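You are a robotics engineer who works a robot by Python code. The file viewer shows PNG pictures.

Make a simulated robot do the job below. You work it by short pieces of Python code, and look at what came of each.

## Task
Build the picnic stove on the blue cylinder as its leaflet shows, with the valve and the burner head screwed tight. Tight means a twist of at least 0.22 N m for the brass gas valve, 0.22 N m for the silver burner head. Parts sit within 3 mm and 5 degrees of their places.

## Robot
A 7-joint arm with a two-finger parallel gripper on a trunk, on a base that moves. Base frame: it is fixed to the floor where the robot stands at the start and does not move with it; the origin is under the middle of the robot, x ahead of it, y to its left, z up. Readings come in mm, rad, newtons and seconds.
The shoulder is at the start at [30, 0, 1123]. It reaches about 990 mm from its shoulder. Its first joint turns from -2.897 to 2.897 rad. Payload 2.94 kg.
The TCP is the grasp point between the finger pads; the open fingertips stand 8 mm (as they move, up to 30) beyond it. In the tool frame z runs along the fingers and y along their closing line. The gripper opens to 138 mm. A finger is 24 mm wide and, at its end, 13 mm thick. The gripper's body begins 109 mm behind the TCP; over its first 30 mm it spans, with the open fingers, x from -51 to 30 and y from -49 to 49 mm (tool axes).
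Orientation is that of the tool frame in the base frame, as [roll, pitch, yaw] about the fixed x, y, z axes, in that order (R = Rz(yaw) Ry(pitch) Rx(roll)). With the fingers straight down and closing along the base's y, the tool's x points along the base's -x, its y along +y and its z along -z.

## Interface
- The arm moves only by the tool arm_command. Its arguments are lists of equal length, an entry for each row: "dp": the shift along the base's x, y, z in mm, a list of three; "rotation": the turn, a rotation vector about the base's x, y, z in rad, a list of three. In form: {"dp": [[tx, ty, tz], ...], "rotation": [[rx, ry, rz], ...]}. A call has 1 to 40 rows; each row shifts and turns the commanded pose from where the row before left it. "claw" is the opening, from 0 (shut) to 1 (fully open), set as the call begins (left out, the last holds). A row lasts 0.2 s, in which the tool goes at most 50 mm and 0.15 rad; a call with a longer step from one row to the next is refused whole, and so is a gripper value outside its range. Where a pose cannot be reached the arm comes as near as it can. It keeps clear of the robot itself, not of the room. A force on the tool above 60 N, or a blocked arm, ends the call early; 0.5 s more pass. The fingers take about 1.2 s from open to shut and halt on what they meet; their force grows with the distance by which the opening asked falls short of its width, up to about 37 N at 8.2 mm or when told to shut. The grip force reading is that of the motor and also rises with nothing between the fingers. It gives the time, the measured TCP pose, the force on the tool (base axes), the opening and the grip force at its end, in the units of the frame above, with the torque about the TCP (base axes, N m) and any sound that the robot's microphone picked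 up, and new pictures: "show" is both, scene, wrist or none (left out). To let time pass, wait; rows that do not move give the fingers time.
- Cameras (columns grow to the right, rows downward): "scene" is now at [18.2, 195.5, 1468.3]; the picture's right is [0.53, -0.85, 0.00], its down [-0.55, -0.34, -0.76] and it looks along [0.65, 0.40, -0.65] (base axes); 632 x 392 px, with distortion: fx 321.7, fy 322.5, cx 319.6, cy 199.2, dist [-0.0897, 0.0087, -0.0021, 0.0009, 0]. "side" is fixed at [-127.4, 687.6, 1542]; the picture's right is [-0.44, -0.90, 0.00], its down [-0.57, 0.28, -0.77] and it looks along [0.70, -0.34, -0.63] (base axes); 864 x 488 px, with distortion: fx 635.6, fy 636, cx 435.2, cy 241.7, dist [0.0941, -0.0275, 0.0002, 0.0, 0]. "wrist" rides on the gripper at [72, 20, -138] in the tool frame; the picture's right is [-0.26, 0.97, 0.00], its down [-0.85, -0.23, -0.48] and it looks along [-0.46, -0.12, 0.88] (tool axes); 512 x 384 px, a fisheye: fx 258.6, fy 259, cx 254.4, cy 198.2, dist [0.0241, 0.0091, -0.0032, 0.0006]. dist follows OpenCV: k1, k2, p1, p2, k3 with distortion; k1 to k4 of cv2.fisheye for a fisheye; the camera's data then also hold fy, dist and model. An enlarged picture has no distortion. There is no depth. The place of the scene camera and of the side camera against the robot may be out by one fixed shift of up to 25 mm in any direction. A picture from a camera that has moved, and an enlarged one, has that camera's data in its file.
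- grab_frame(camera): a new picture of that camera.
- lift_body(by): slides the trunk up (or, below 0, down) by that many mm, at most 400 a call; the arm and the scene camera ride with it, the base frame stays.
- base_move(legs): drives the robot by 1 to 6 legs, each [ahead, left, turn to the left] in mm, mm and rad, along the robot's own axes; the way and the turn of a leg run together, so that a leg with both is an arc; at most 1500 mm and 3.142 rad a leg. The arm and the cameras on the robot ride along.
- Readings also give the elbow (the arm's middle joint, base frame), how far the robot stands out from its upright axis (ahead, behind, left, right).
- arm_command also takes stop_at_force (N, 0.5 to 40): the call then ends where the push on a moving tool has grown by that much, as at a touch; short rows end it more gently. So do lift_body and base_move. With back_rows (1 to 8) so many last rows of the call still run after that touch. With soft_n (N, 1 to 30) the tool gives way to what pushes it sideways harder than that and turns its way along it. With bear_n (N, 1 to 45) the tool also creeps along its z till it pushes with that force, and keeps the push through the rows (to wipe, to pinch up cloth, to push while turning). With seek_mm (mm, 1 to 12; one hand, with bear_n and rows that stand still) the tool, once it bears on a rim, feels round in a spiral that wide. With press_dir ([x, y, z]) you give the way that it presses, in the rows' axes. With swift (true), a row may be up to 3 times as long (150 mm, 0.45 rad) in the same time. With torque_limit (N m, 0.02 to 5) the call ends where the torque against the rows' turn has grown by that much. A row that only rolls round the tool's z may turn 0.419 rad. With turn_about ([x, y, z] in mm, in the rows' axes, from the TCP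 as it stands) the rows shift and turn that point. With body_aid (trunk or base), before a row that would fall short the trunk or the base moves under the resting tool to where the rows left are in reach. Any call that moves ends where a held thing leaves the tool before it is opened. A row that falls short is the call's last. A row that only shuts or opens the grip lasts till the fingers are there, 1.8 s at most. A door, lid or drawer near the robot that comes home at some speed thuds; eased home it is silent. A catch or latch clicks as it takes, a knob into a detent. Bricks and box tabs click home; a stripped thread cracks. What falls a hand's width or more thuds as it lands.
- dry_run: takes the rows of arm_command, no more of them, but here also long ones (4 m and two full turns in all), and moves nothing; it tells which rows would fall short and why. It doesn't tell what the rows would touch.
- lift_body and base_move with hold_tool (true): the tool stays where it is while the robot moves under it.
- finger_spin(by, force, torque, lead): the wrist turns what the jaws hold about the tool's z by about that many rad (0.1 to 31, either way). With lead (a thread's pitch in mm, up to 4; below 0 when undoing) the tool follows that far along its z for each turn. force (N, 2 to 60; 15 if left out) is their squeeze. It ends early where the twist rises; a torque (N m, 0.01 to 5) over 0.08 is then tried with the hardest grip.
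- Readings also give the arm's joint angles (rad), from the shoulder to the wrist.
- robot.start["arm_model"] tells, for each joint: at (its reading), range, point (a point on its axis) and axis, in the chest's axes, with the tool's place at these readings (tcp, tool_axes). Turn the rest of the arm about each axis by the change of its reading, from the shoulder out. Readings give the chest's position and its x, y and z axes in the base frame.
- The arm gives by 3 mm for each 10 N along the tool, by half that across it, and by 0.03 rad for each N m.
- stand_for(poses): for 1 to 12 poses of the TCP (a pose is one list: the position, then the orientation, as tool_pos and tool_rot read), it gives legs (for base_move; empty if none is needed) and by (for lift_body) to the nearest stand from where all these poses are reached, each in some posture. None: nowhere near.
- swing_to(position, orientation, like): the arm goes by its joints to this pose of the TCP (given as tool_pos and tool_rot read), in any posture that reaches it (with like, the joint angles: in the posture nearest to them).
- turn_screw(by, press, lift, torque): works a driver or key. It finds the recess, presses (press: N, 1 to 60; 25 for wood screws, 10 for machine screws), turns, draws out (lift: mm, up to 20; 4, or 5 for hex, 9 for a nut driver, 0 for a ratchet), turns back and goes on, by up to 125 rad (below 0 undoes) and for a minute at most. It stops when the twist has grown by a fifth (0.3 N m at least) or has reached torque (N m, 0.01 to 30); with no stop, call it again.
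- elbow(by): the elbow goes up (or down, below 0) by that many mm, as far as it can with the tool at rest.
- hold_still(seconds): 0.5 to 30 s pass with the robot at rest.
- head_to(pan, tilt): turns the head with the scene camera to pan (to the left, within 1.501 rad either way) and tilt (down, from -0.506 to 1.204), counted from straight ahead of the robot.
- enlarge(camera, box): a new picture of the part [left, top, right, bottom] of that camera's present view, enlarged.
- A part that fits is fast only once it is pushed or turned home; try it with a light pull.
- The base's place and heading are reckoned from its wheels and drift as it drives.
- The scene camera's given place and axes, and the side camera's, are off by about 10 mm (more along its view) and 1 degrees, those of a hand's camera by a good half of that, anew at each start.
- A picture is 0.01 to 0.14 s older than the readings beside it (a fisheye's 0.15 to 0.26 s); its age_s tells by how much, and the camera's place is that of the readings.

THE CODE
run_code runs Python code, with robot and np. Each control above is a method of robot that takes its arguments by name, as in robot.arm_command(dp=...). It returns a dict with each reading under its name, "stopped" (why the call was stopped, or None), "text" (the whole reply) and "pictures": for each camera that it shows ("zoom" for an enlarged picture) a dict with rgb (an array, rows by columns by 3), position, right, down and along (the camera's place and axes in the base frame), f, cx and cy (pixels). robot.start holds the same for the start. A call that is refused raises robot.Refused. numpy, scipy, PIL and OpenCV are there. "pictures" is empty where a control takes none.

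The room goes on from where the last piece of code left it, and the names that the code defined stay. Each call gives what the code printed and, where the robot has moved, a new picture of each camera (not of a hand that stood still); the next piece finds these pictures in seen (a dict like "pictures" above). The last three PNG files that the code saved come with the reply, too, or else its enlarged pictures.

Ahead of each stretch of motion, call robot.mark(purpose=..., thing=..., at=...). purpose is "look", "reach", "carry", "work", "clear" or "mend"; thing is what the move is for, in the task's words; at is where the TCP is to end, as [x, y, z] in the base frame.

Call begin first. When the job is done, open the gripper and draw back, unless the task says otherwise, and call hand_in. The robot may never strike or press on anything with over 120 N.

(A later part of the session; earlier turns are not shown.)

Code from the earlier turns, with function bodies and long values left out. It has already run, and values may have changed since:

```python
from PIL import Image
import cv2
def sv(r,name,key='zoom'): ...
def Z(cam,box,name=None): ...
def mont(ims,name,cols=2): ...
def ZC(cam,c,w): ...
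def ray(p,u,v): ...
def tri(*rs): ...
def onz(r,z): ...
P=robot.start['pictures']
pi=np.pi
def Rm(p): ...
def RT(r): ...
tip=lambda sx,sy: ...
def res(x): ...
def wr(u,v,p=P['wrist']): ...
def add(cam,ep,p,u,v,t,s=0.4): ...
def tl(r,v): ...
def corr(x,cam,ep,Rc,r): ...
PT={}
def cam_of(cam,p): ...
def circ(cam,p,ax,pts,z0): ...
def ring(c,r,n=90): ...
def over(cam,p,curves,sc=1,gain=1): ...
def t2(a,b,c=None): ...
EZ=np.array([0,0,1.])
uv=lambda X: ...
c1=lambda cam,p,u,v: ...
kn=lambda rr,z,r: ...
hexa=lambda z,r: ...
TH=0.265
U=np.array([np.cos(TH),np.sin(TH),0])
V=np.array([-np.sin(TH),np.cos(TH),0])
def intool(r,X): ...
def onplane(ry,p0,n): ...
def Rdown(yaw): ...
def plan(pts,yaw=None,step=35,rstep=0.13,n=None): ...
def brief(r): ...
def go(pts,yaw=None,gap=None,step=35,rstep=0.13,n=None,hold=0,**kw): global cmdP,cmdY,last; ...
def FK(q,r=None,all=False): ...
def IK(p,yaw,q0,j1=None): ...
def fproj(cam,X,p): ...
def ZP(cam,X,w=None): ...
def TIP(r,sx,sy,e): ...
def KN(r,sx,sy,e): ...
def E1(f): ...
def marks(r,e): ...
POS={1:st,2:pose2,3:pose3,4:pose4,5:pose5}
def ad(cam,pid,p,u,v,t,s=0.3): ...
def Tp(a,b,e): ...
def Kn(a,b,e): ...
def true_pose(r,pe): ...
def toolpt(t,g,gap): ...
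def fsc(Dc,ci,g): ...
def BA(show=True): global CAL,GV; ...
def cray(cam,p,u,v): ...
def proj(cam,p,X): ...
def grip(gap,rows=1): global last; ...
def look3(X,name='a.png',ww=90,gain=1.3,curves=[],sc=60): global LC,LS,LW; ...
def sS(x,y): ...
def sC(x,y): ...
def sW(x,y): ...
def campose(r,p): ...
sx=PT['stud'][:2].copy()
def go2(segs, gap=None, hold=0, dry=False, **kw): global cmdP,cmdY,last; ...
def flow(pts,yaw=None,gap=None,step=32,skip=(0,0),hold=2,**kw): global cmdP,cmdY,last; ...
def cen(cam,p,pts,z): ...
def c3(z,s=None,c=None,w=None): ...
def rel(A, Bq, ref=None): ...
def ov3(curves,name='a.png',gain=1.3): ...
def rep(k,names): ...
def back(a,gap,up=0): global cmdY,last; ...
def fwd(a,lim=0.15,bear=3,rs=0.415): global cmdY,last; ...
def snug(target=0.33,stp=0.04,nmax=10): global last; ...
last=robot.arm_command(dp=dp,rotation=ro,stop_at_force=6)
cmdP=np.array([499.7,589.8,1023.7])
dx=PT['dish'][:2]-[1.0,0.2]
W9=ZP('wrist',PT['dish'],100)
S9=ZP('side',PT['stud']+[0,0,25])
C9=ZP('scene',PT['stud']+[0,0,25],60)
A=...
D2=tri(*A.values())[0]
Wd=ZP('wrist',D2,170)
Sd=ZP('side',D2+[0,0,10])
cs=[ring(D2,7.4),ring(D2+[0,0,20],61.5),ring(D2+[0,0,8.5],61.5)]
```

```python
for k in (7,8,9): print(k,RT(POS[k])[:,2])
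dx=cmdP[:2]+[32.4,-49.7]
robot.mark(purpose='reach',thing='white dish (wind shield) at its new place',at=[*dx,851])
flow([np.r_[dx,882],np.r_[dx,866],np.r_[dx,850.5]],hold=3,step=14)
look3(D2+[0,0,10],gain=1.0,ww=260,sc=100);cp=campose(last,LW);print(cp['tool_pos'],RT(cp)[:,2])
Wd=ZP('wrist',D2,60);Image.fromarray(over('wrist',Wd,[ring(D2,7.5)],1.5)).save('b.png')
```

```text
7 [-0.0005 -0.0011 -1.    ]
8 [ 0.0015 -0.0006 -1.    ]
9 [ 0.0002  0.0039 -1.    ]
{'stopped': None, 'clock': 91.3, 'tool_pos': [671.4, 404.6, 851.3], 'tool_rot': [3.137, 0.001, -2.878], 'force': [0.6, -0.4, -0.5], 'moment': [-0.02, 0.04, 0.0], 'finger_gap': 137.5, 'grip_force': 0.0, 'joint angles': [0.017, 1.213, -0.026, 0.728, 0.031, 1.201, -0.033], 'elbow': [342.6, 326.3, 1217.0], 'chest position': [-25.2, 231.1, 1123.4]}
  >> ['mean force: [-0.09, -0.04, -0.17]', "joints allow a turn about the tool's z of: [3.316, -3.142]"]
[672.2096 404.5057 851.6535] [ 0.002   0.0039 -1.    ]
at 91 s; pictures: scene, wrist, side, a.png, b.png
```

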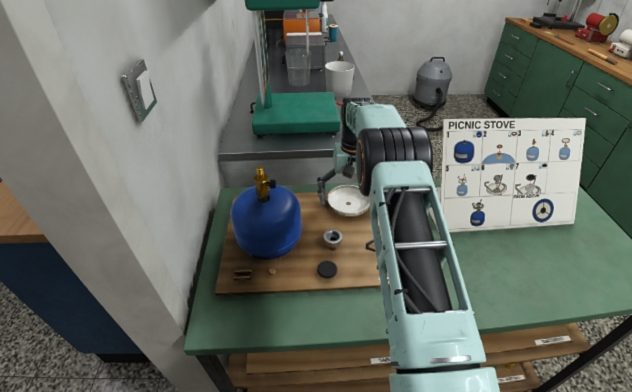

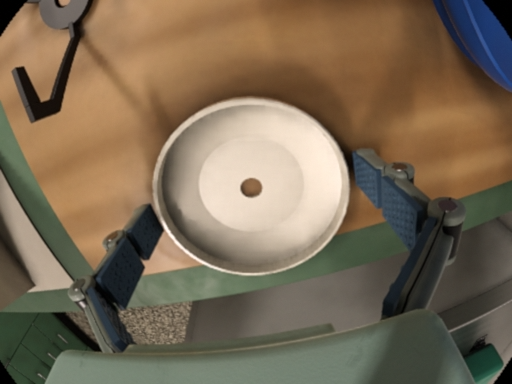

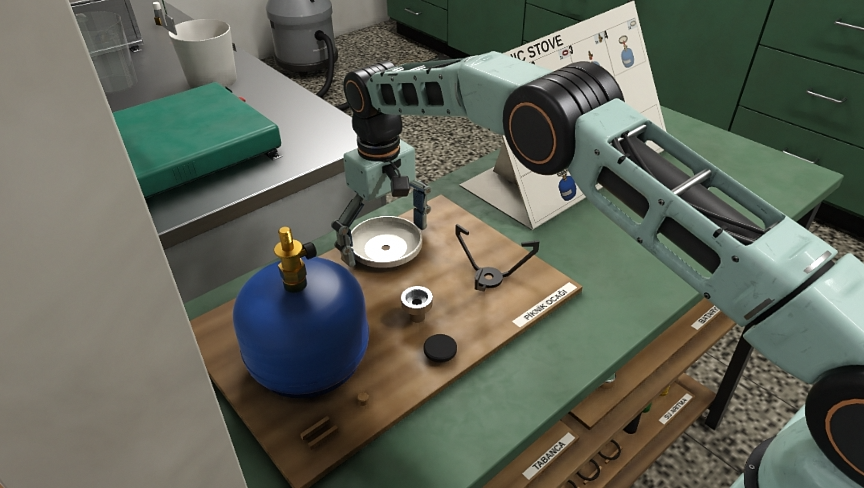

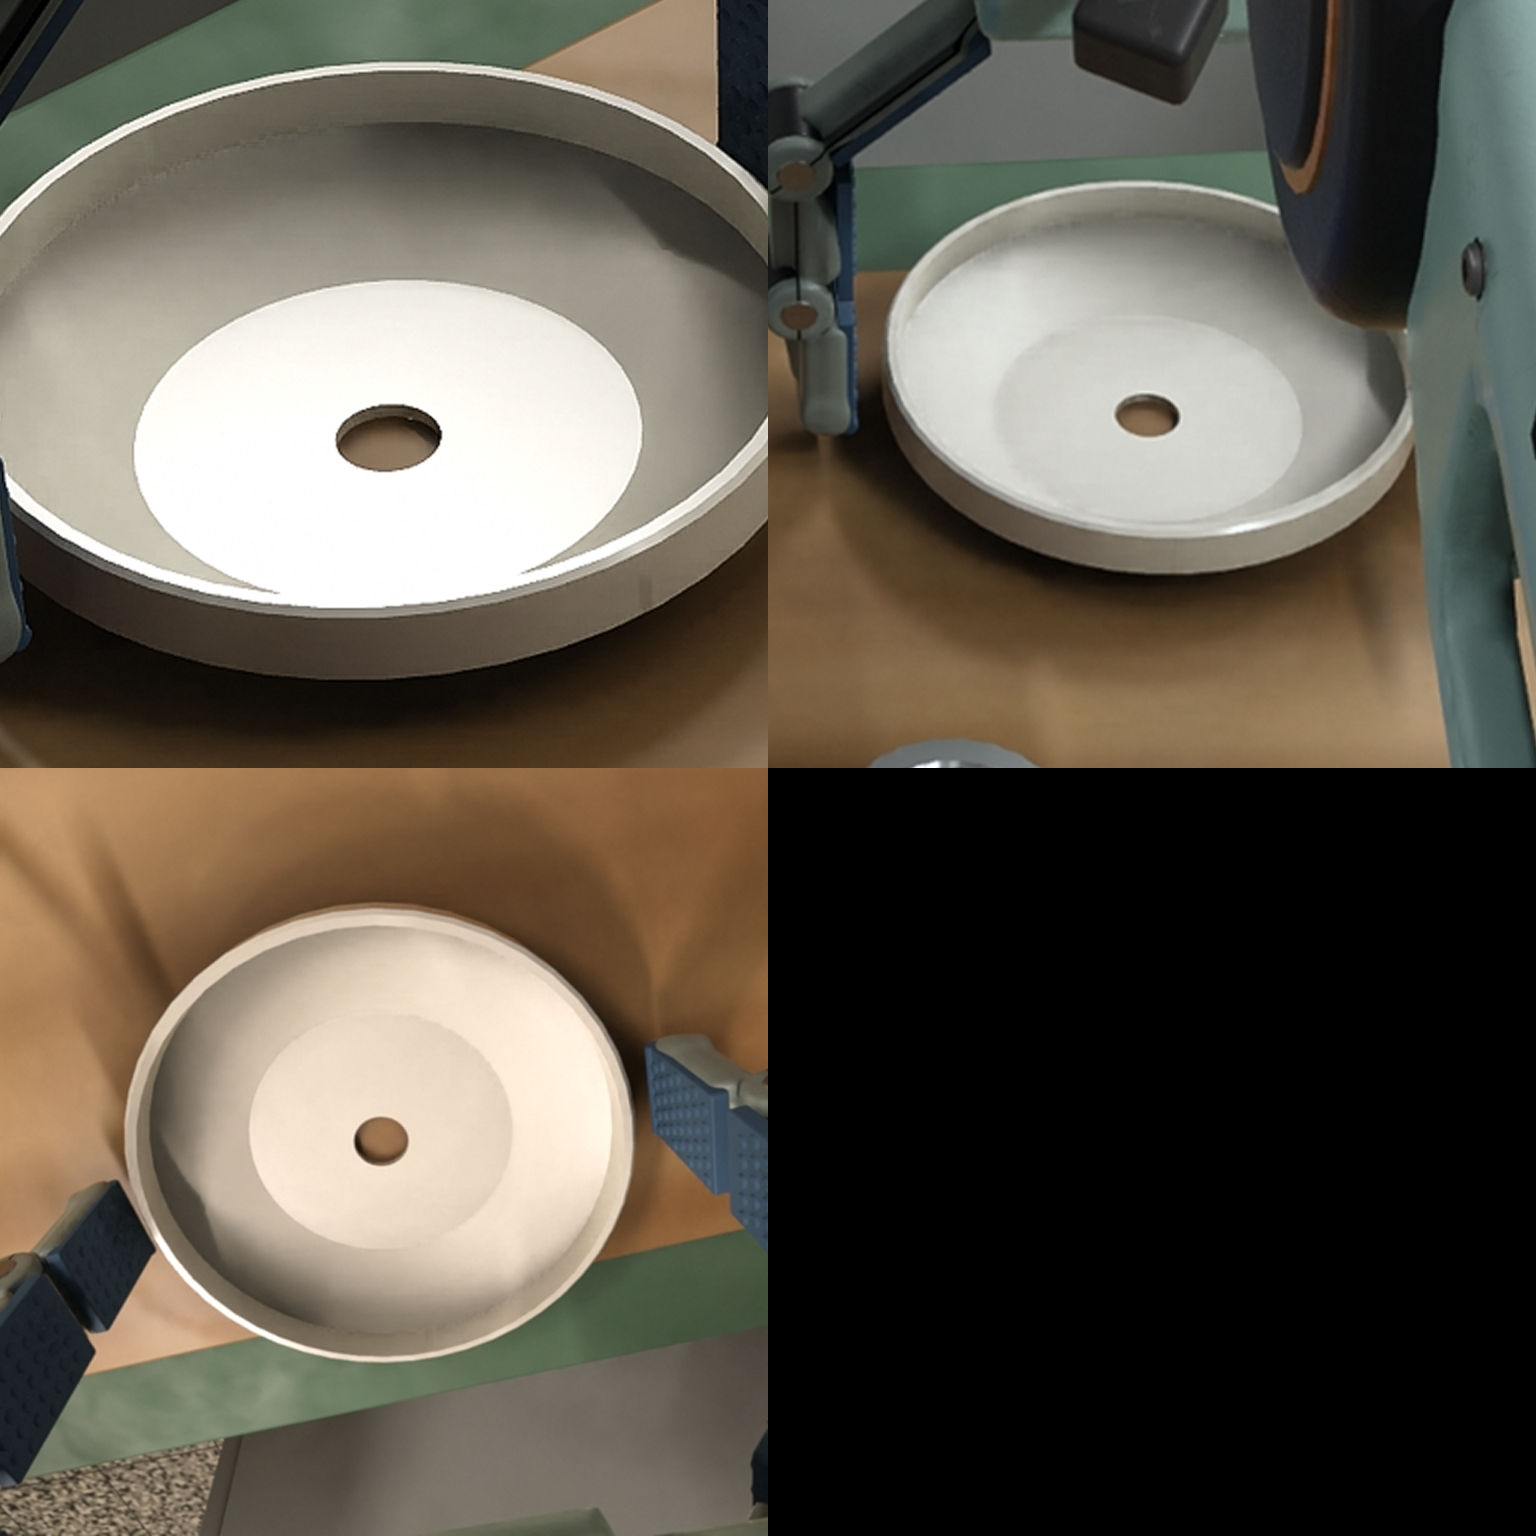

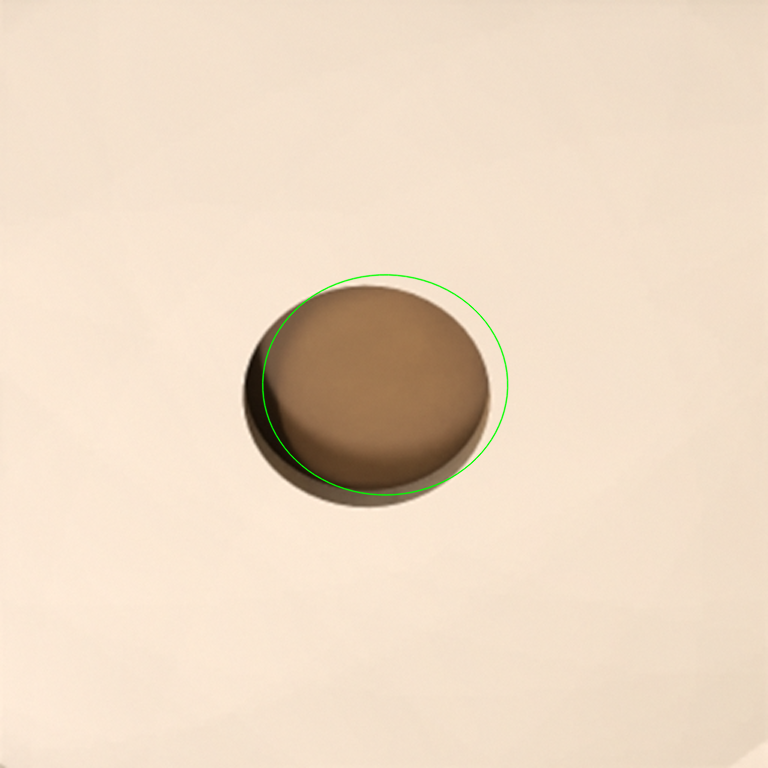

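```python
last=robot.arm_command(dp=[[0.6,0.2,-0.5]]+[[0,0,0]]*3,rotation=[[-0.0045,0,0]]+[[0,0,0]]*3,claw=116/138.2);brief(last);cmdP=cmdP+[0.6,0.2,-0.5]
VT=np.array([501.1,589.7,1054.5])
if 118<last['finger_gap']<126 and last['grip_force']>10:
    robot.mark(purpose='carry',thing='white dish onto the valve stem',at=[*sx,1046])
    t=np.array([499.6,589.7])
    flow([np.r_[cmdP[:2],900],np.r_[cmdP[:2]+[-45,45],1112],np.r_[t,1108],np.r_[t,1081]],hold=3,step=30)
    look3(VT+[0,0,5],gain=1.0,ww=100);cp=campose(last,LW);print(cp['tool_pos'],RT(cp)[:,2])
```

```text
{'stopped': None, 'clock': 92.4, 'tool_pos': [672.6, 404.4, 852.6], 'tool_rot': [-3.141, 0.003, -2.878], 'force': [0.0, -0.5, -0.2], 'moment': [0.1, 0.01, 0.0], 'finger_gap': 123.7, 'grip_force': 28.7, 'joint angles': [0.012, 1.218, -0.03, 0.717, 0.028, 1.206, -0.028], 'elbow': [342.4, 328.0, 1216.9], 'chest position': [-25.3, 231.1, 1123.4]}
  >> ['mean force: [0.21, -0.28, 0.23]', "joints allow a turn about the tool's z of: [3.316, -3.142]"]
{'stopped': None, 'clock': 96.5, 'tool_pos': [500.1, 590.2, 1081.5], 'tool_rot': [3.14, 0.002, -2.88], 'force': [-0.5, 0.3, -1.3], 'moment': [-0.02, 0.02, 0.03], 'finger_gap': 123.7, 'grip_force': 28.7, 'joint angles': [-0.351, 0.696, -0.009, 1.04, 0.007, 1.401, 0.349], 'elbow': [215.6, 388.5, 1381.0], 'chest position': [-25.2, 231.2, 1123.4]}
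  >> ['mean force: [-0.19, 0.28, -1.49]', "joints allow a turn about the tool's z of: [2.967, -3.665]"]
[ 500.9834  589.9084 1081.2933] [ 0.0026  0.0035 -1.    ]
at 97 s; pictures: scene, wrist, side, a.png
```

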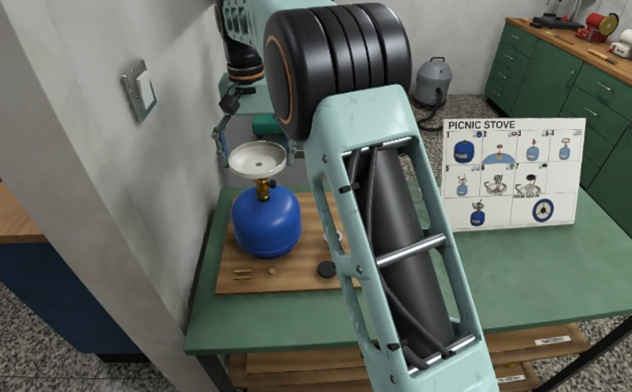

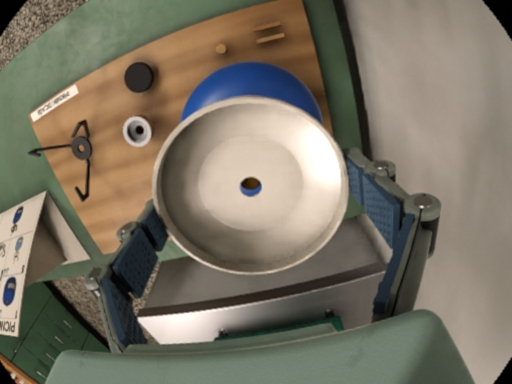

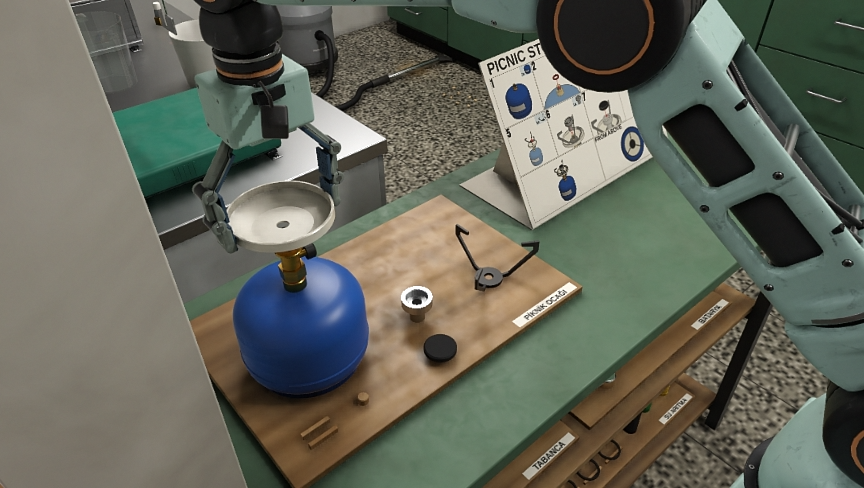

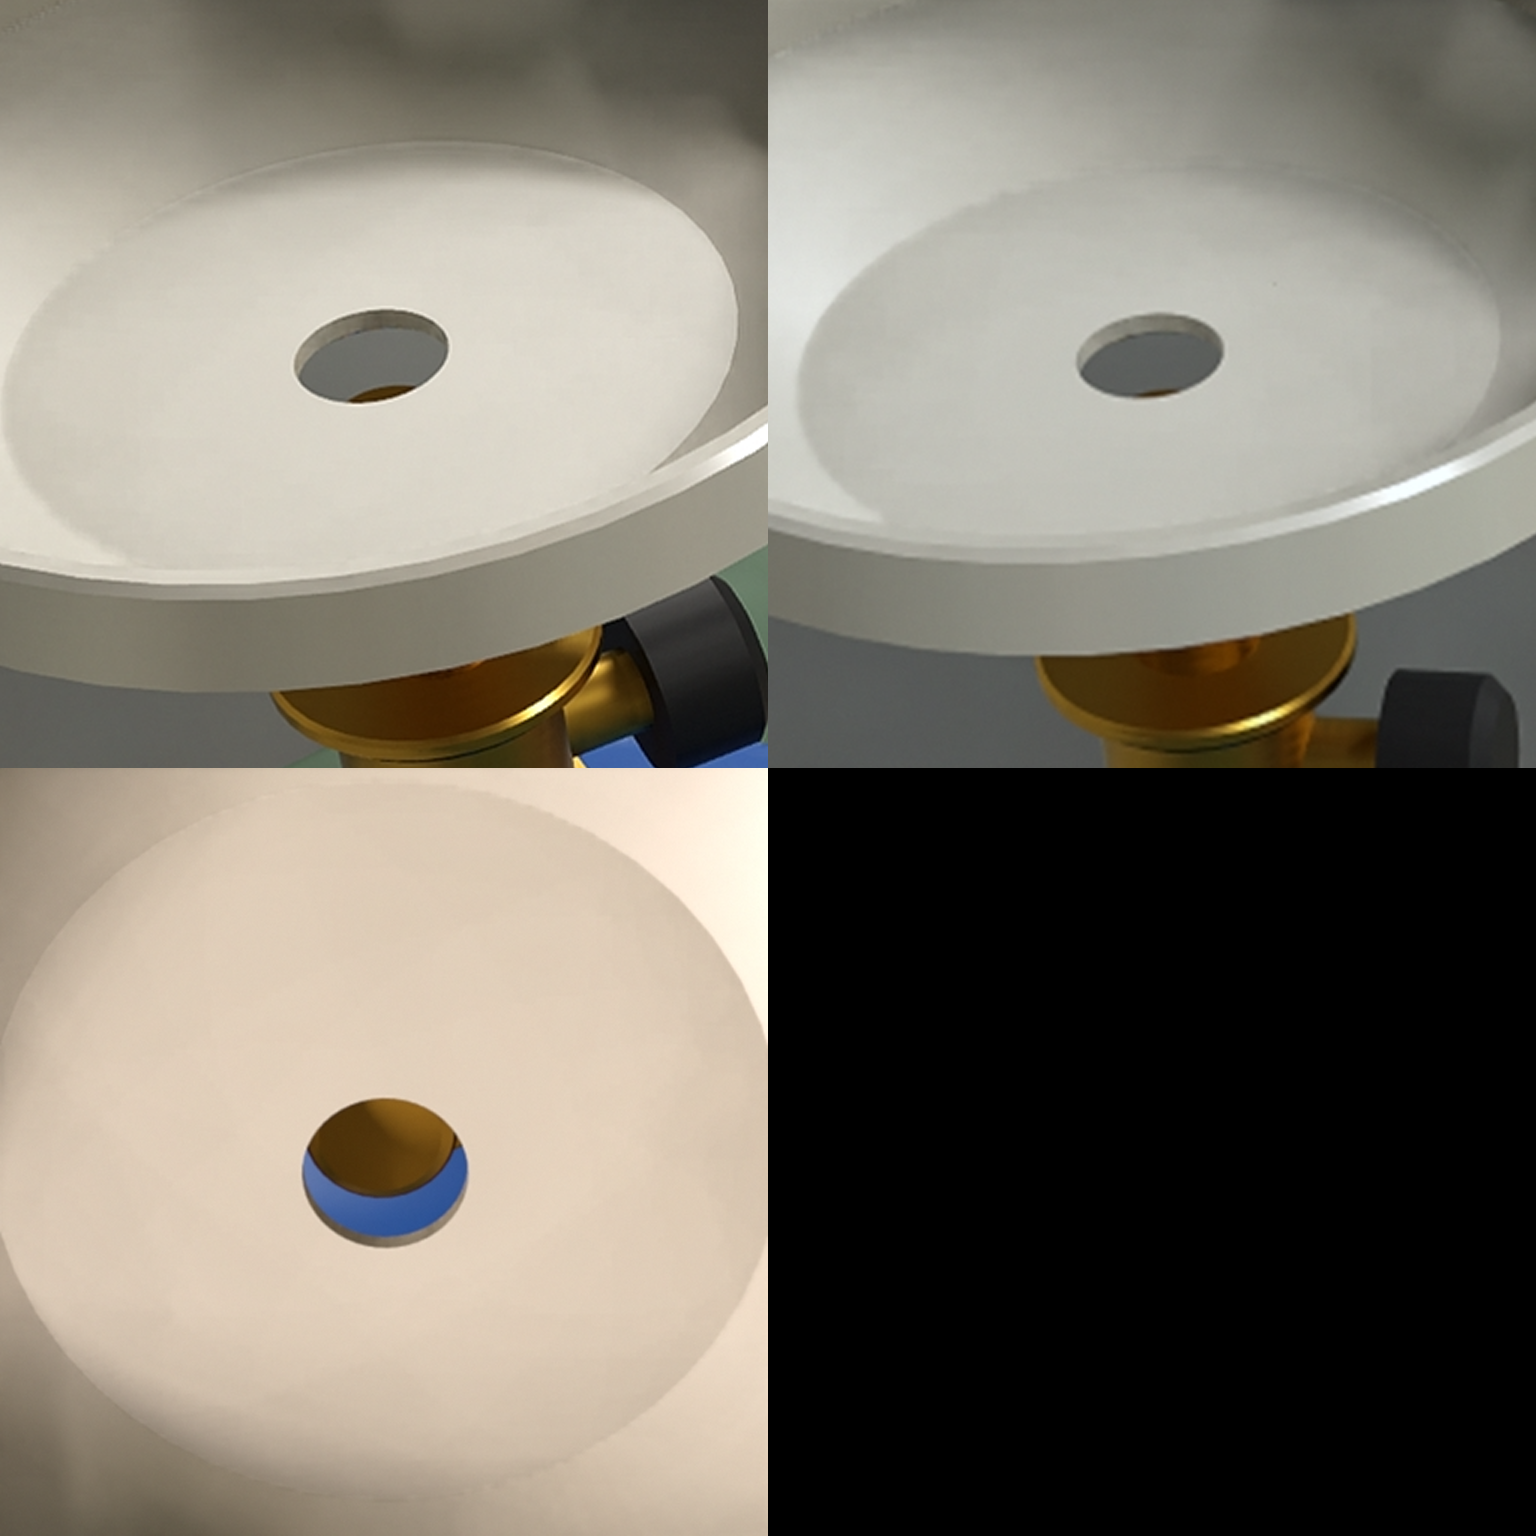

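```python
A=c3(1063.5,[(294,364),(449,349),(380,309),(362,404)],[(1076,361),(1224,351),(1158,313),(1142,398)],[(302,1172),(469,1172),(385,1098),(385,1248)])
Bw=c3(1053.1,w=[(309,1150),(382,1197),(456,1143),(335,1181),(430,1181)])
Bq={'side':cray('side',S9,402,109),'scene':cray('scene',C9,297,64),'wrist':(Bw['wrist'][0]+[0,0,1.4],Bw['wrist'][1])}
print(tri(*Bq.values()),[onz(r,1054.5) for r in Bq.values()]);d=rel(A,Bq)
print(LS['position'],S9['position'],LS['along'],S9['along'],LC['position'],C9['position'],LC['along'],C9['along'])
```

```text
side [ 500.86  590.17 1063.5 ] 7.63
   scene [ 501.22  590.44 1063.5 ] 7.54
   wrist [ 500.95  589.73 1063.5 ] 7.58
(array([ 500.7,  590. , 1063.8]), [0.2, 0.2, 0.3])
   wrist [ 501.13  589.28 1053.1 ] 7.32
(array([ 500.6,  589.6, 1055.3]), [0.1, 0.3, 0.3]) [array([ 501.7424,  589.5902, 1054.5   ]), array([ 501.3051,  590.1972, 1054.5   ]), array([ 501.1292,  589.2814, 1054.5   ])]
rel [0.07 0.43 8.55] [0.2, 0.3, 0.0]
[-127.5  687.6 1542. ] [-127.5  687.6 1542. ] [ 0.6972 -0.3381 -0.6321] [ 0.6972 -0.3381 -0.6321] [ -27.   364.7 1466.4] [ -27.2  364.6 1466.4] [ 0.7335  0.1611 -0.6603] [ 0.7336  0.1611 -0.6602]
at 97 s; pictures: none, as the robot has not moved
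```

```python
XY=cmdP[:2]+[0,-0.4]
go([np.r_[XY,1078],np.r_[XY,1041]],step=3,stop_at_force=4)
look3(VT+[0,0,-18],gain=1.0,ww=100);cp=campose(last,LW);print(cp['tool_pos'],RT(cp)[:,2])
```

```text
{'stopped': "stopped in row 15: the force on the tool changed by as much as was asked; the commanded pose now lies on the row's line, as far along as the tool got", 'clock': 100.0, 'tool_pos': [500.4, 588.9, 1049.1], 'tool_rot': [3.138, 0.004, -2.88], 'force': [-0.7, 0.2, 0.2], 'moment': [0.0, -0.01, -0.02], 'finger_gap': 123.7, 'grip_force': 28.7, 'joint angles': [-0.351, 0.709, -0.009, 1.114, 0.007, 1.314, 0.347], 'elbow': [216.7, 390.9, 1372.9], 'chest position': [-25.2, 231.1, 1123.4]}
  >> ["joints allow a turn about the tool's z of: [2.967, -3.665]", "stopped in row 15: the force on the tool changed by as much as was asked; the commanded pose now lies on the row's line, as far along as the tool got"]
[ 501.1402  589.1064 1047.3697] [ 0.0022  0.0031 -1.    ]
at 100 s; pictures: scene, wrist, side, a.png
```

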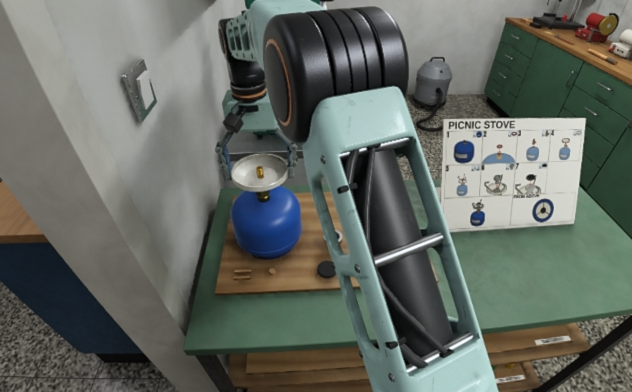

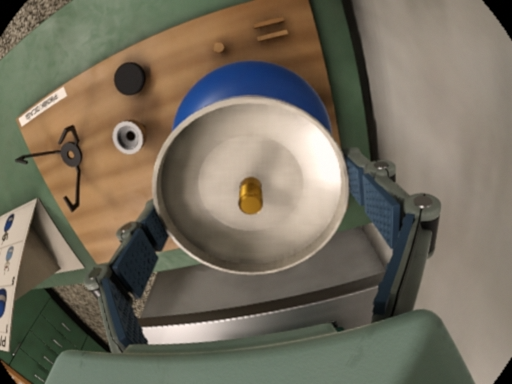

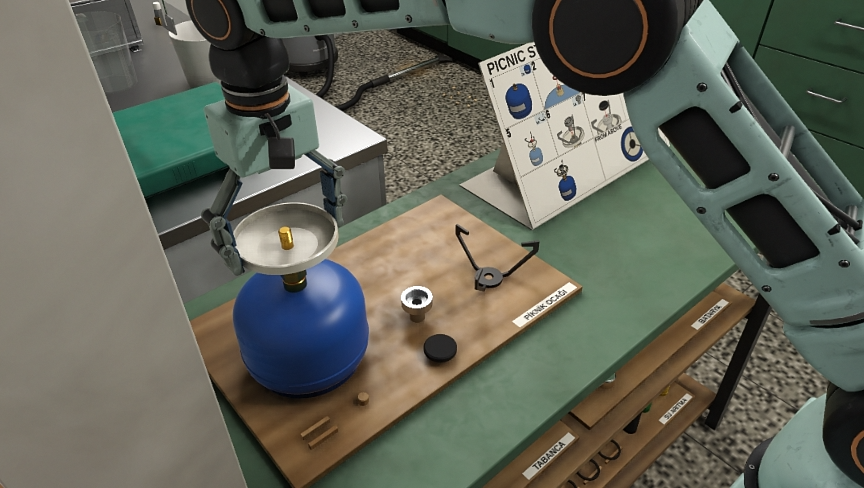

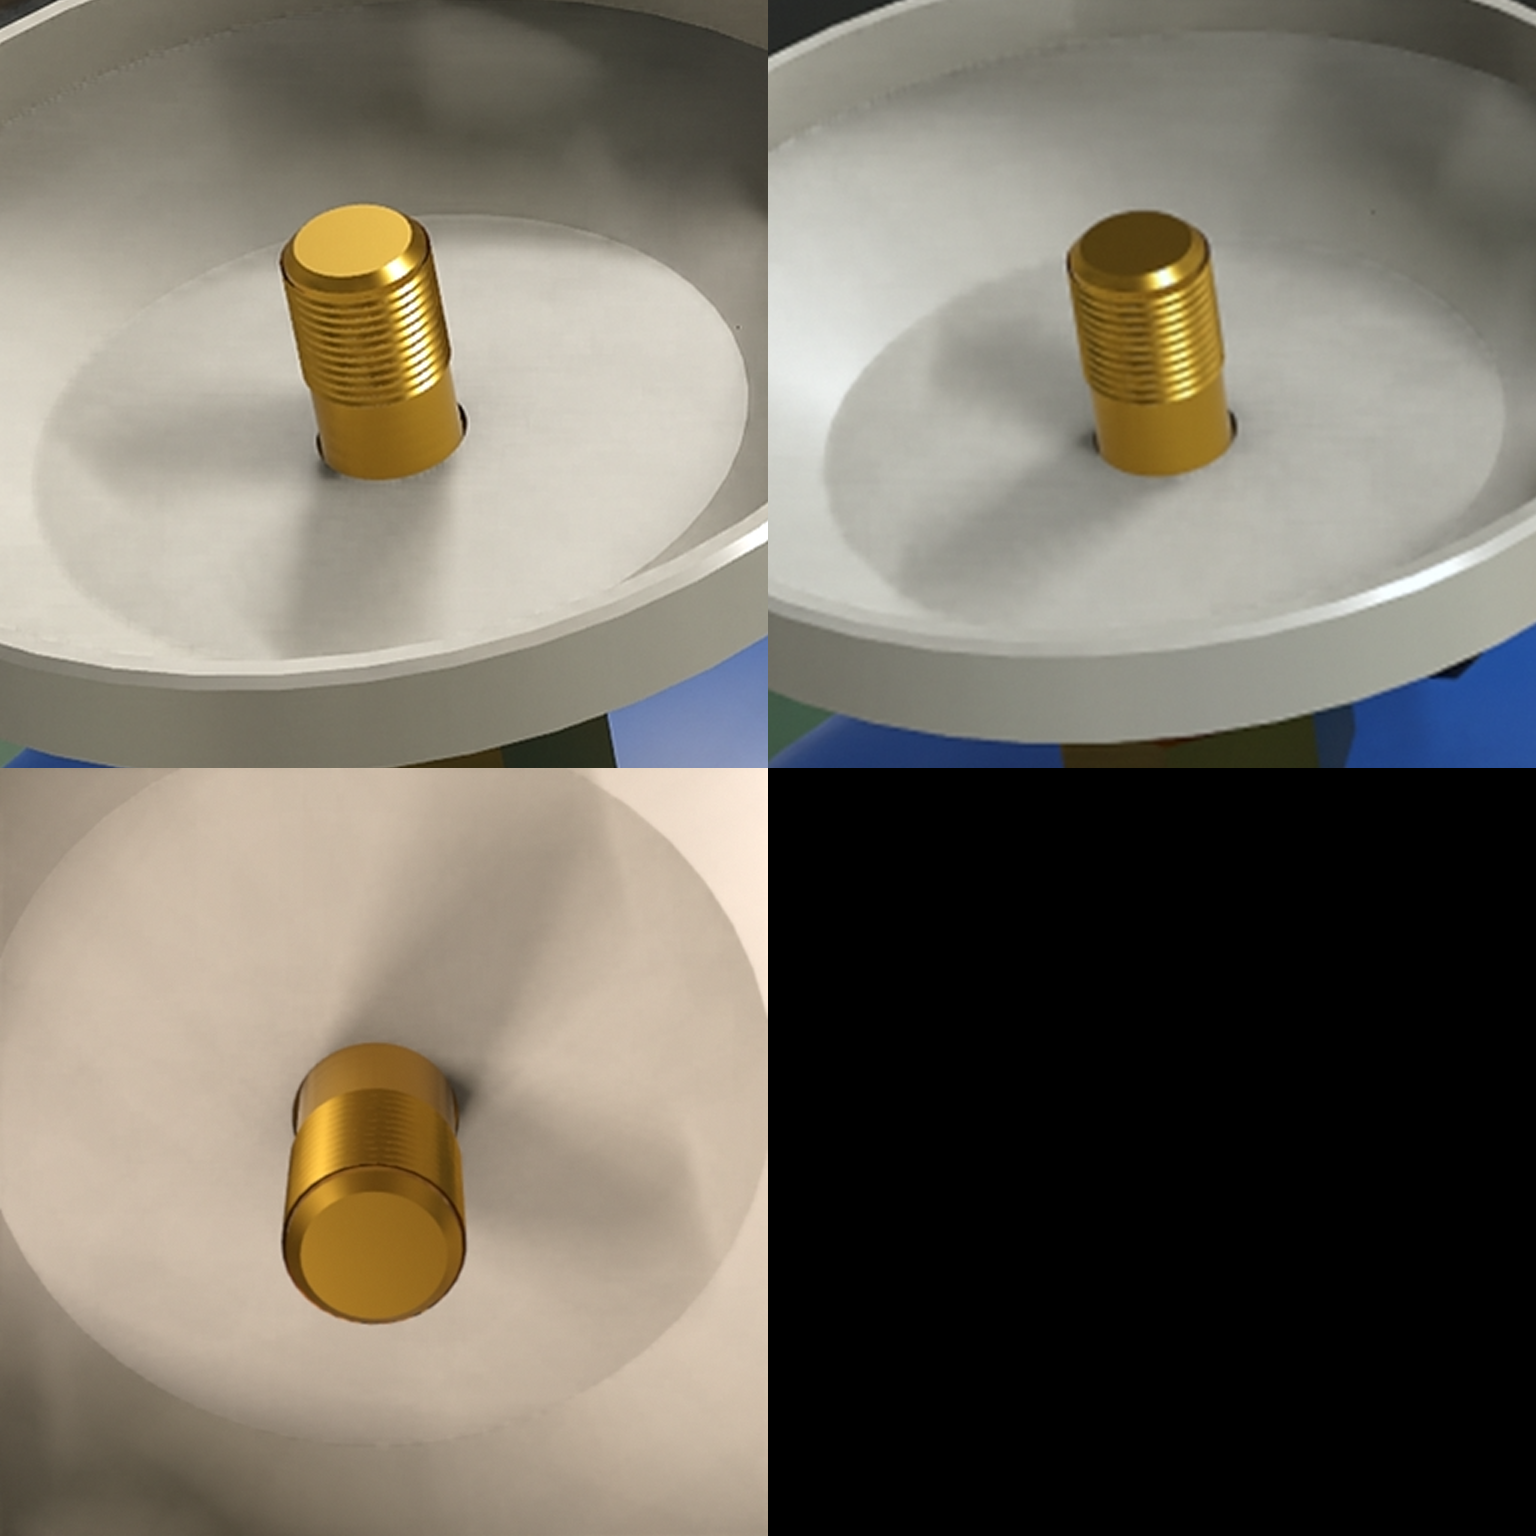

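```python
A=c3(1055,[(352,241)],[(1136,243)],[(374,1255)]);VT=tri(*A.values())[0]
A2=c3(1030,[(316,442),(467,426),(382,480)],[(1093,440),(1238,428),(1158,476)],[(292,1114),(459,1112),(375,1042)]);rel(A2,A)
a=ZC('scene',(520,152),100);b=ZC('scene',(500,200),100);c=ZC('side',(600,75),144);d_=ZC('side',(570,165),144)
big=lambda p,s:cv2.resize(p['rgb'],None,fx=s,fy=s,interpolation=cv2.INTER_CUBIC)
mont([big(a,2.4),big(b,2.4)],'a.png',1);mont([big(c,2),big(d_,2)],'b.png',1)
```

```text
side [ 501.04  589.79 1055.  ] 0
   scene [ 501.3   590.14 1055.  ] 0
   wrist [ 500.46  588.9  1055.  ] 0
(array([ 500. ,  589.5, 1055.9]), [0.5, 0.1, 0.6])
   side [ 501.38  589.63 1030.  ] 7.57
   scene [ 501.81  590.16 1030.  ] 7.64
   wrist [ 500.81  588.83 1030.  ] 7.54
(array([ 500.3,  589.4, 1031.1]), [0.4, 0.2, 0.5])
rel [  0.31  -0.09 -24.83] [0.1, 0.1, 0.0]
at 100 s; pictures: a.png, b.png
```

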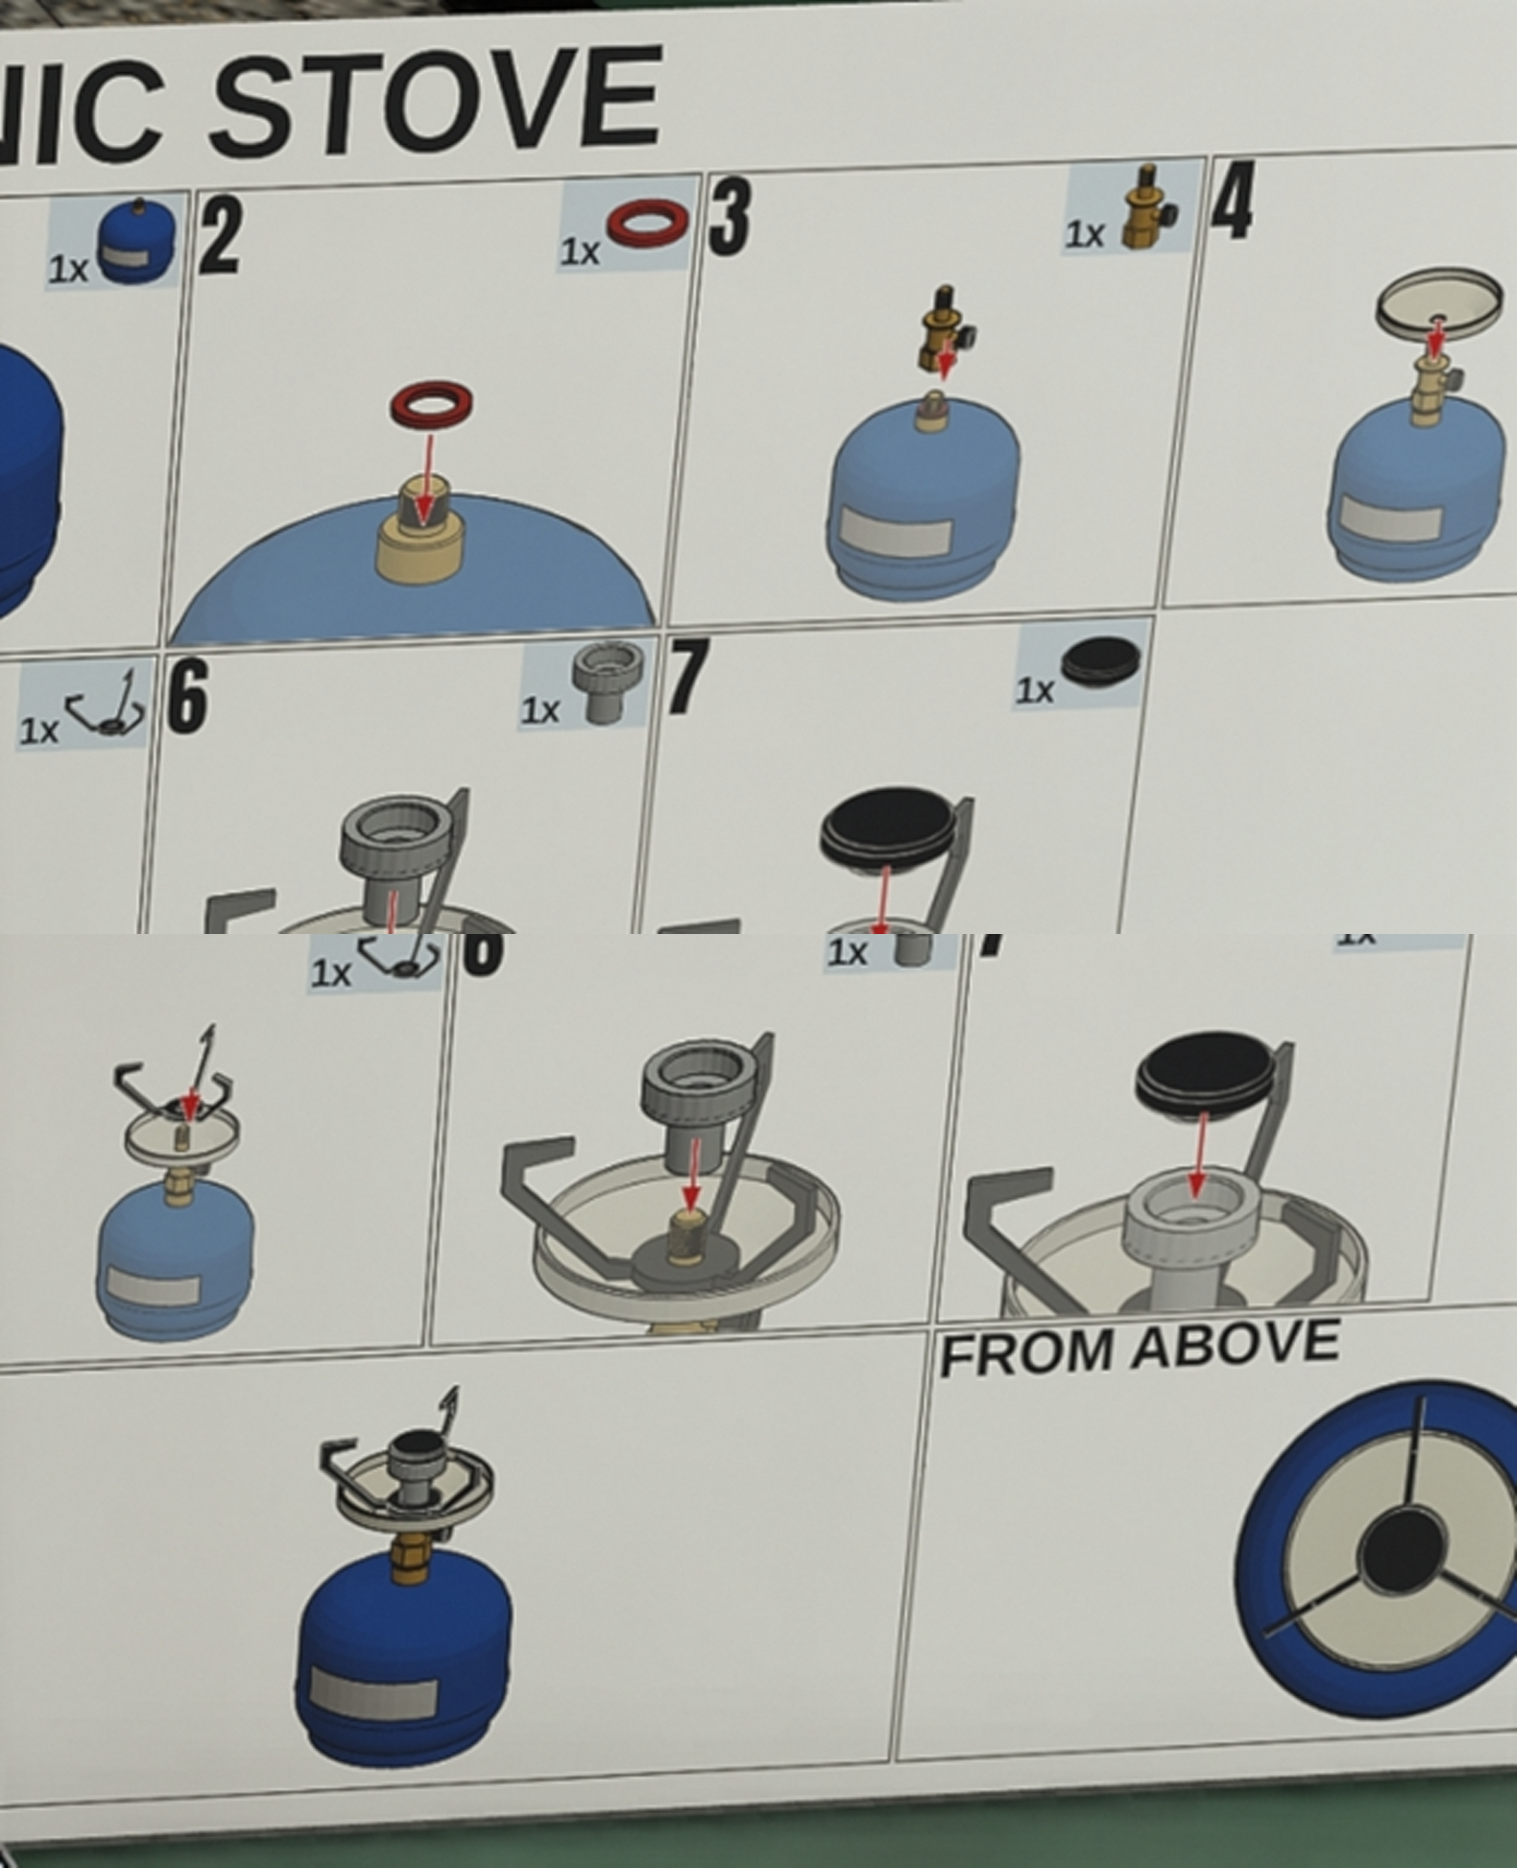

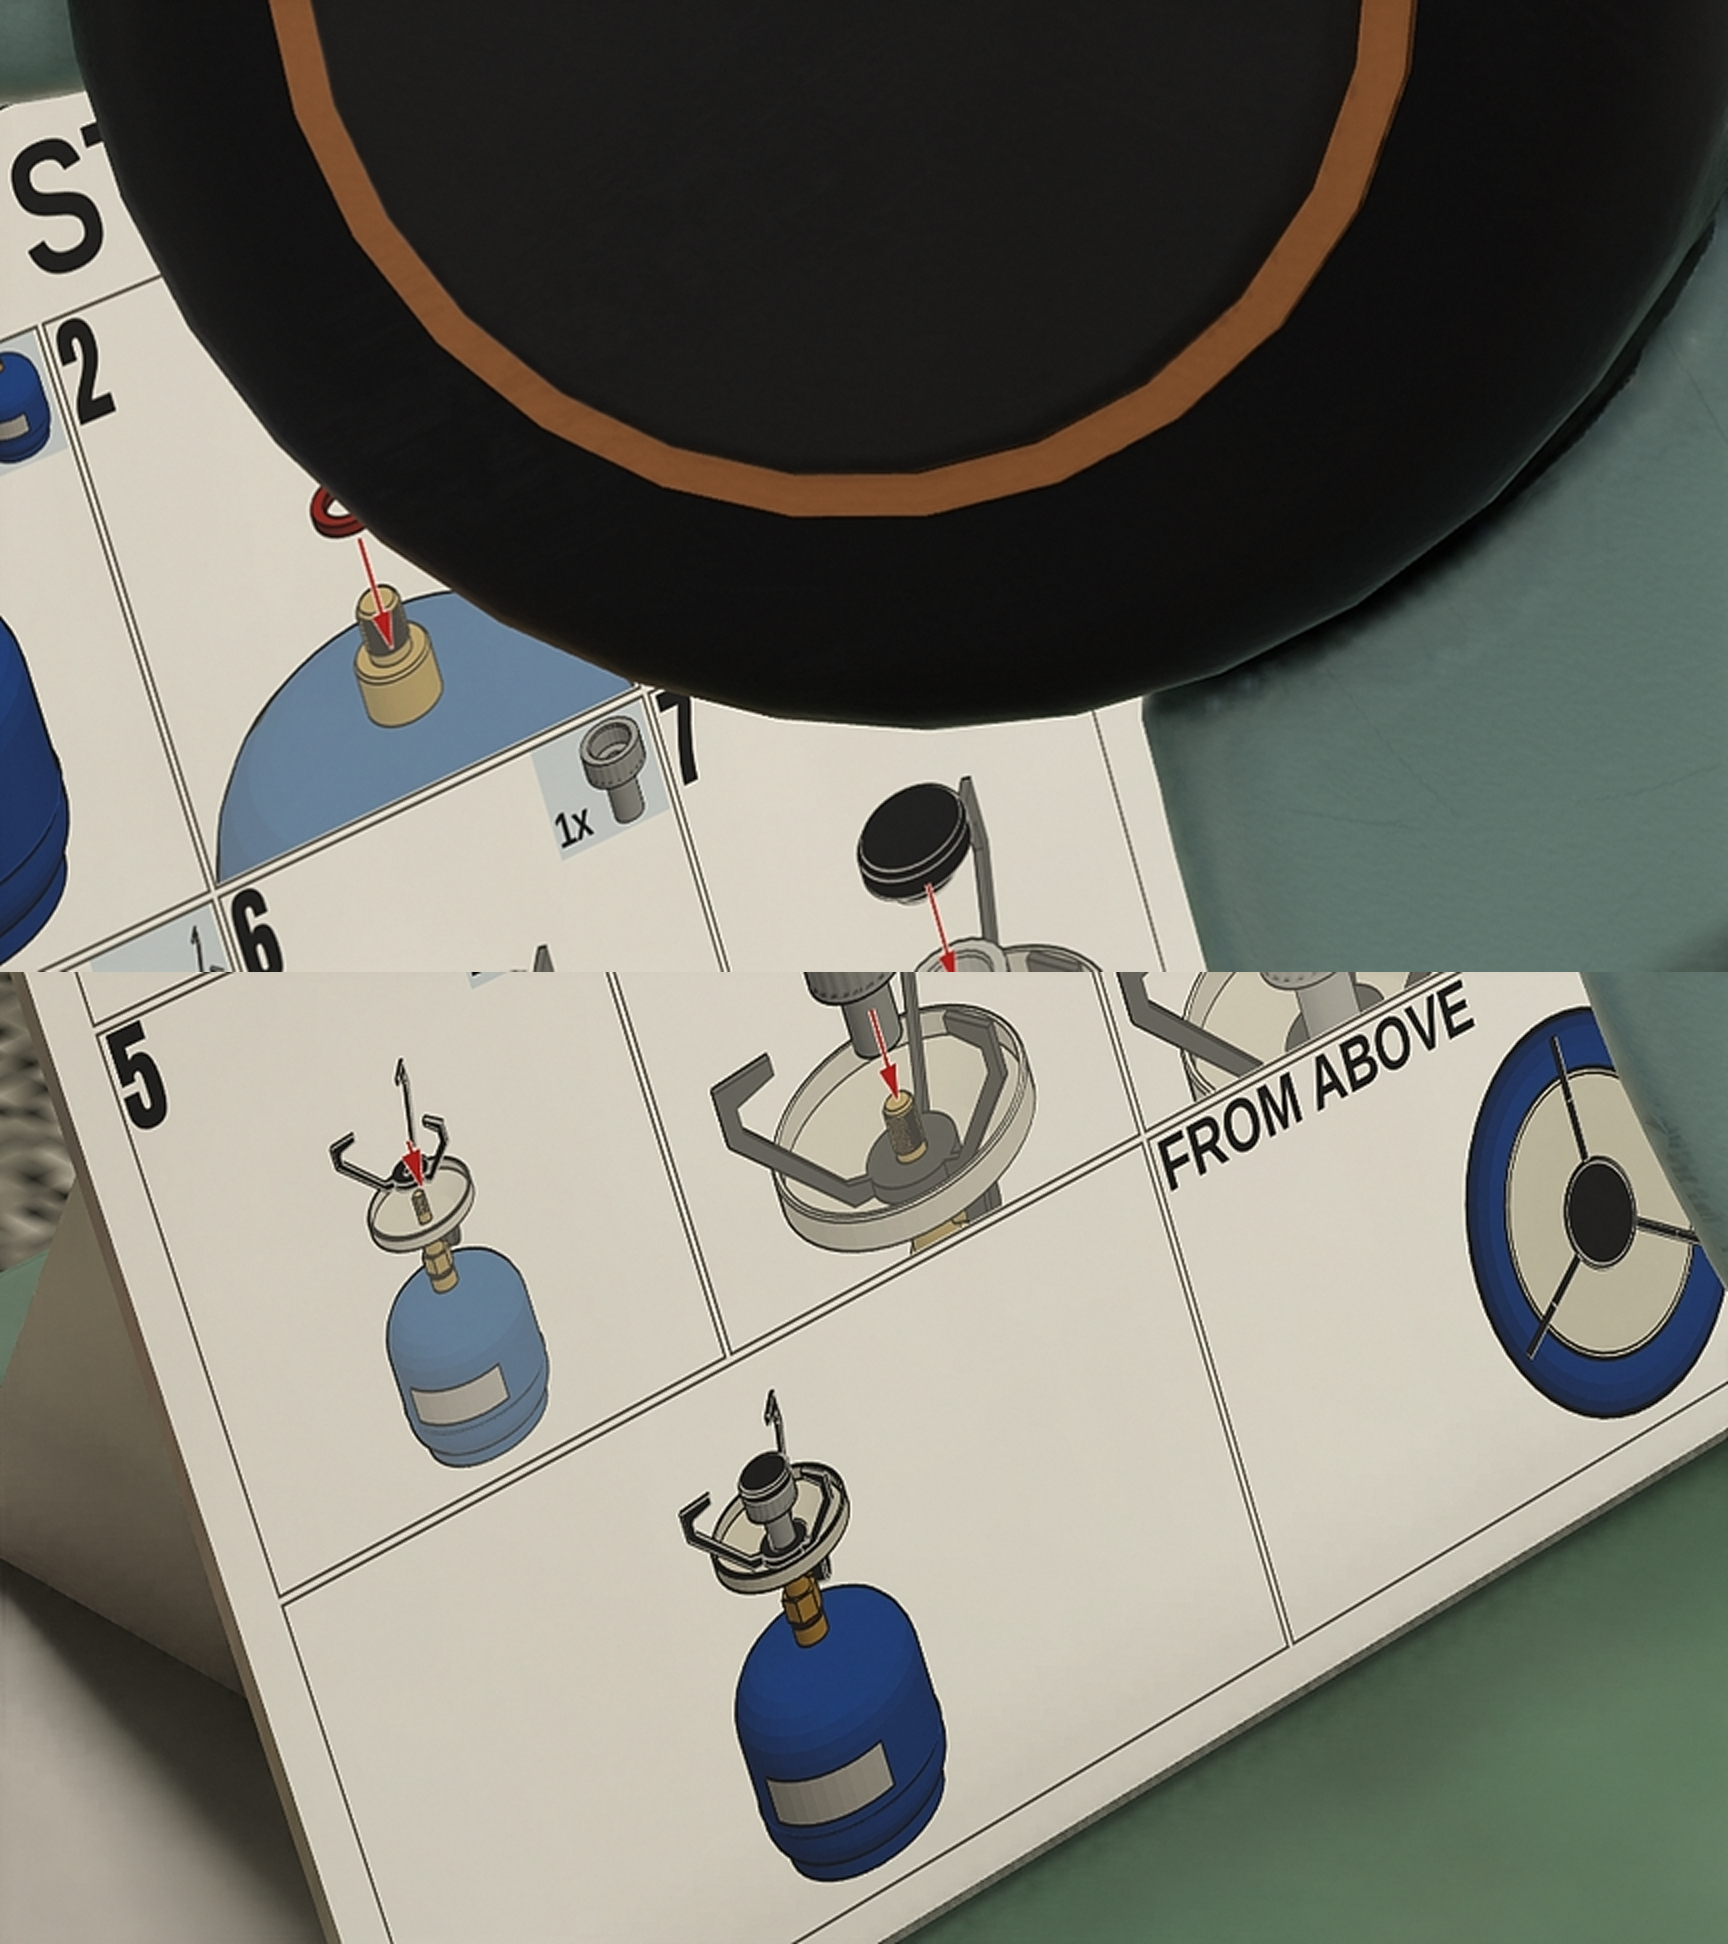

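```python
pw=dict(P['wrist']);pw.update({k:W9[k] for k in('position','right','down','along')})
for az in (-50,-40,-30,-24):
    print(az,[fproj('wrist',np.r_[sx,z]+82*(np.cos(np.radians(az))*U+np.sin(np.radians(az))*V),pw).round() for z in (865,875,885,905,915)])
Ws=ZP('wrist',PT['sup']+[0,0,25],110);Ss=ZP('side',PT['sup']+[0,0,30])
def supm(c,a0):
    cs=[ring(c,22),ring(c,7.5),ring(c-[0,0,5],22)]
    for a in a0+np.radians([0,120,240]):
        e=np.array([np.cos(a),np.sin(a),0]);n=np.array([-e[1],e[0],0])
        for s_ in(-2.25,2.25): cs.append(np.array([c+e*r+n*s_+EZ*z for r,z in[(19,1.5),(30,5.5),(69,45),(69,55),(49,57),(49,61.5),(76.5,61.5),(76.5,42),(31,-2),(22,-5)]]))
    return cs
mont([over('wrist',Ws,supm(PT['sup'],TH),2),over('side',Ss,supm(PT['sup'],TH),2)],'a.png',1)
```

```text
-50 [array([389.,  87.]), array([396.,  88.]), array([405.,  90.]), array([425.,  95.]), array([437.,  99.])]
-40 [array([404., 100.]), array([412., 102.]), array([421., 105.]), array([441., 112.]), array([454., 117.])]
-30 [array([419., 109.]), array([427., 112.]), array([437., 116.]), array([458., 124.]), array([470., 129.])]
-24 [array([428., 113.]), array([437., 116.]), array([446., 120.]), array([467., 129.]), array([479., 134.])]
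at 100 s; pictures: none, as the robot has not moved
```

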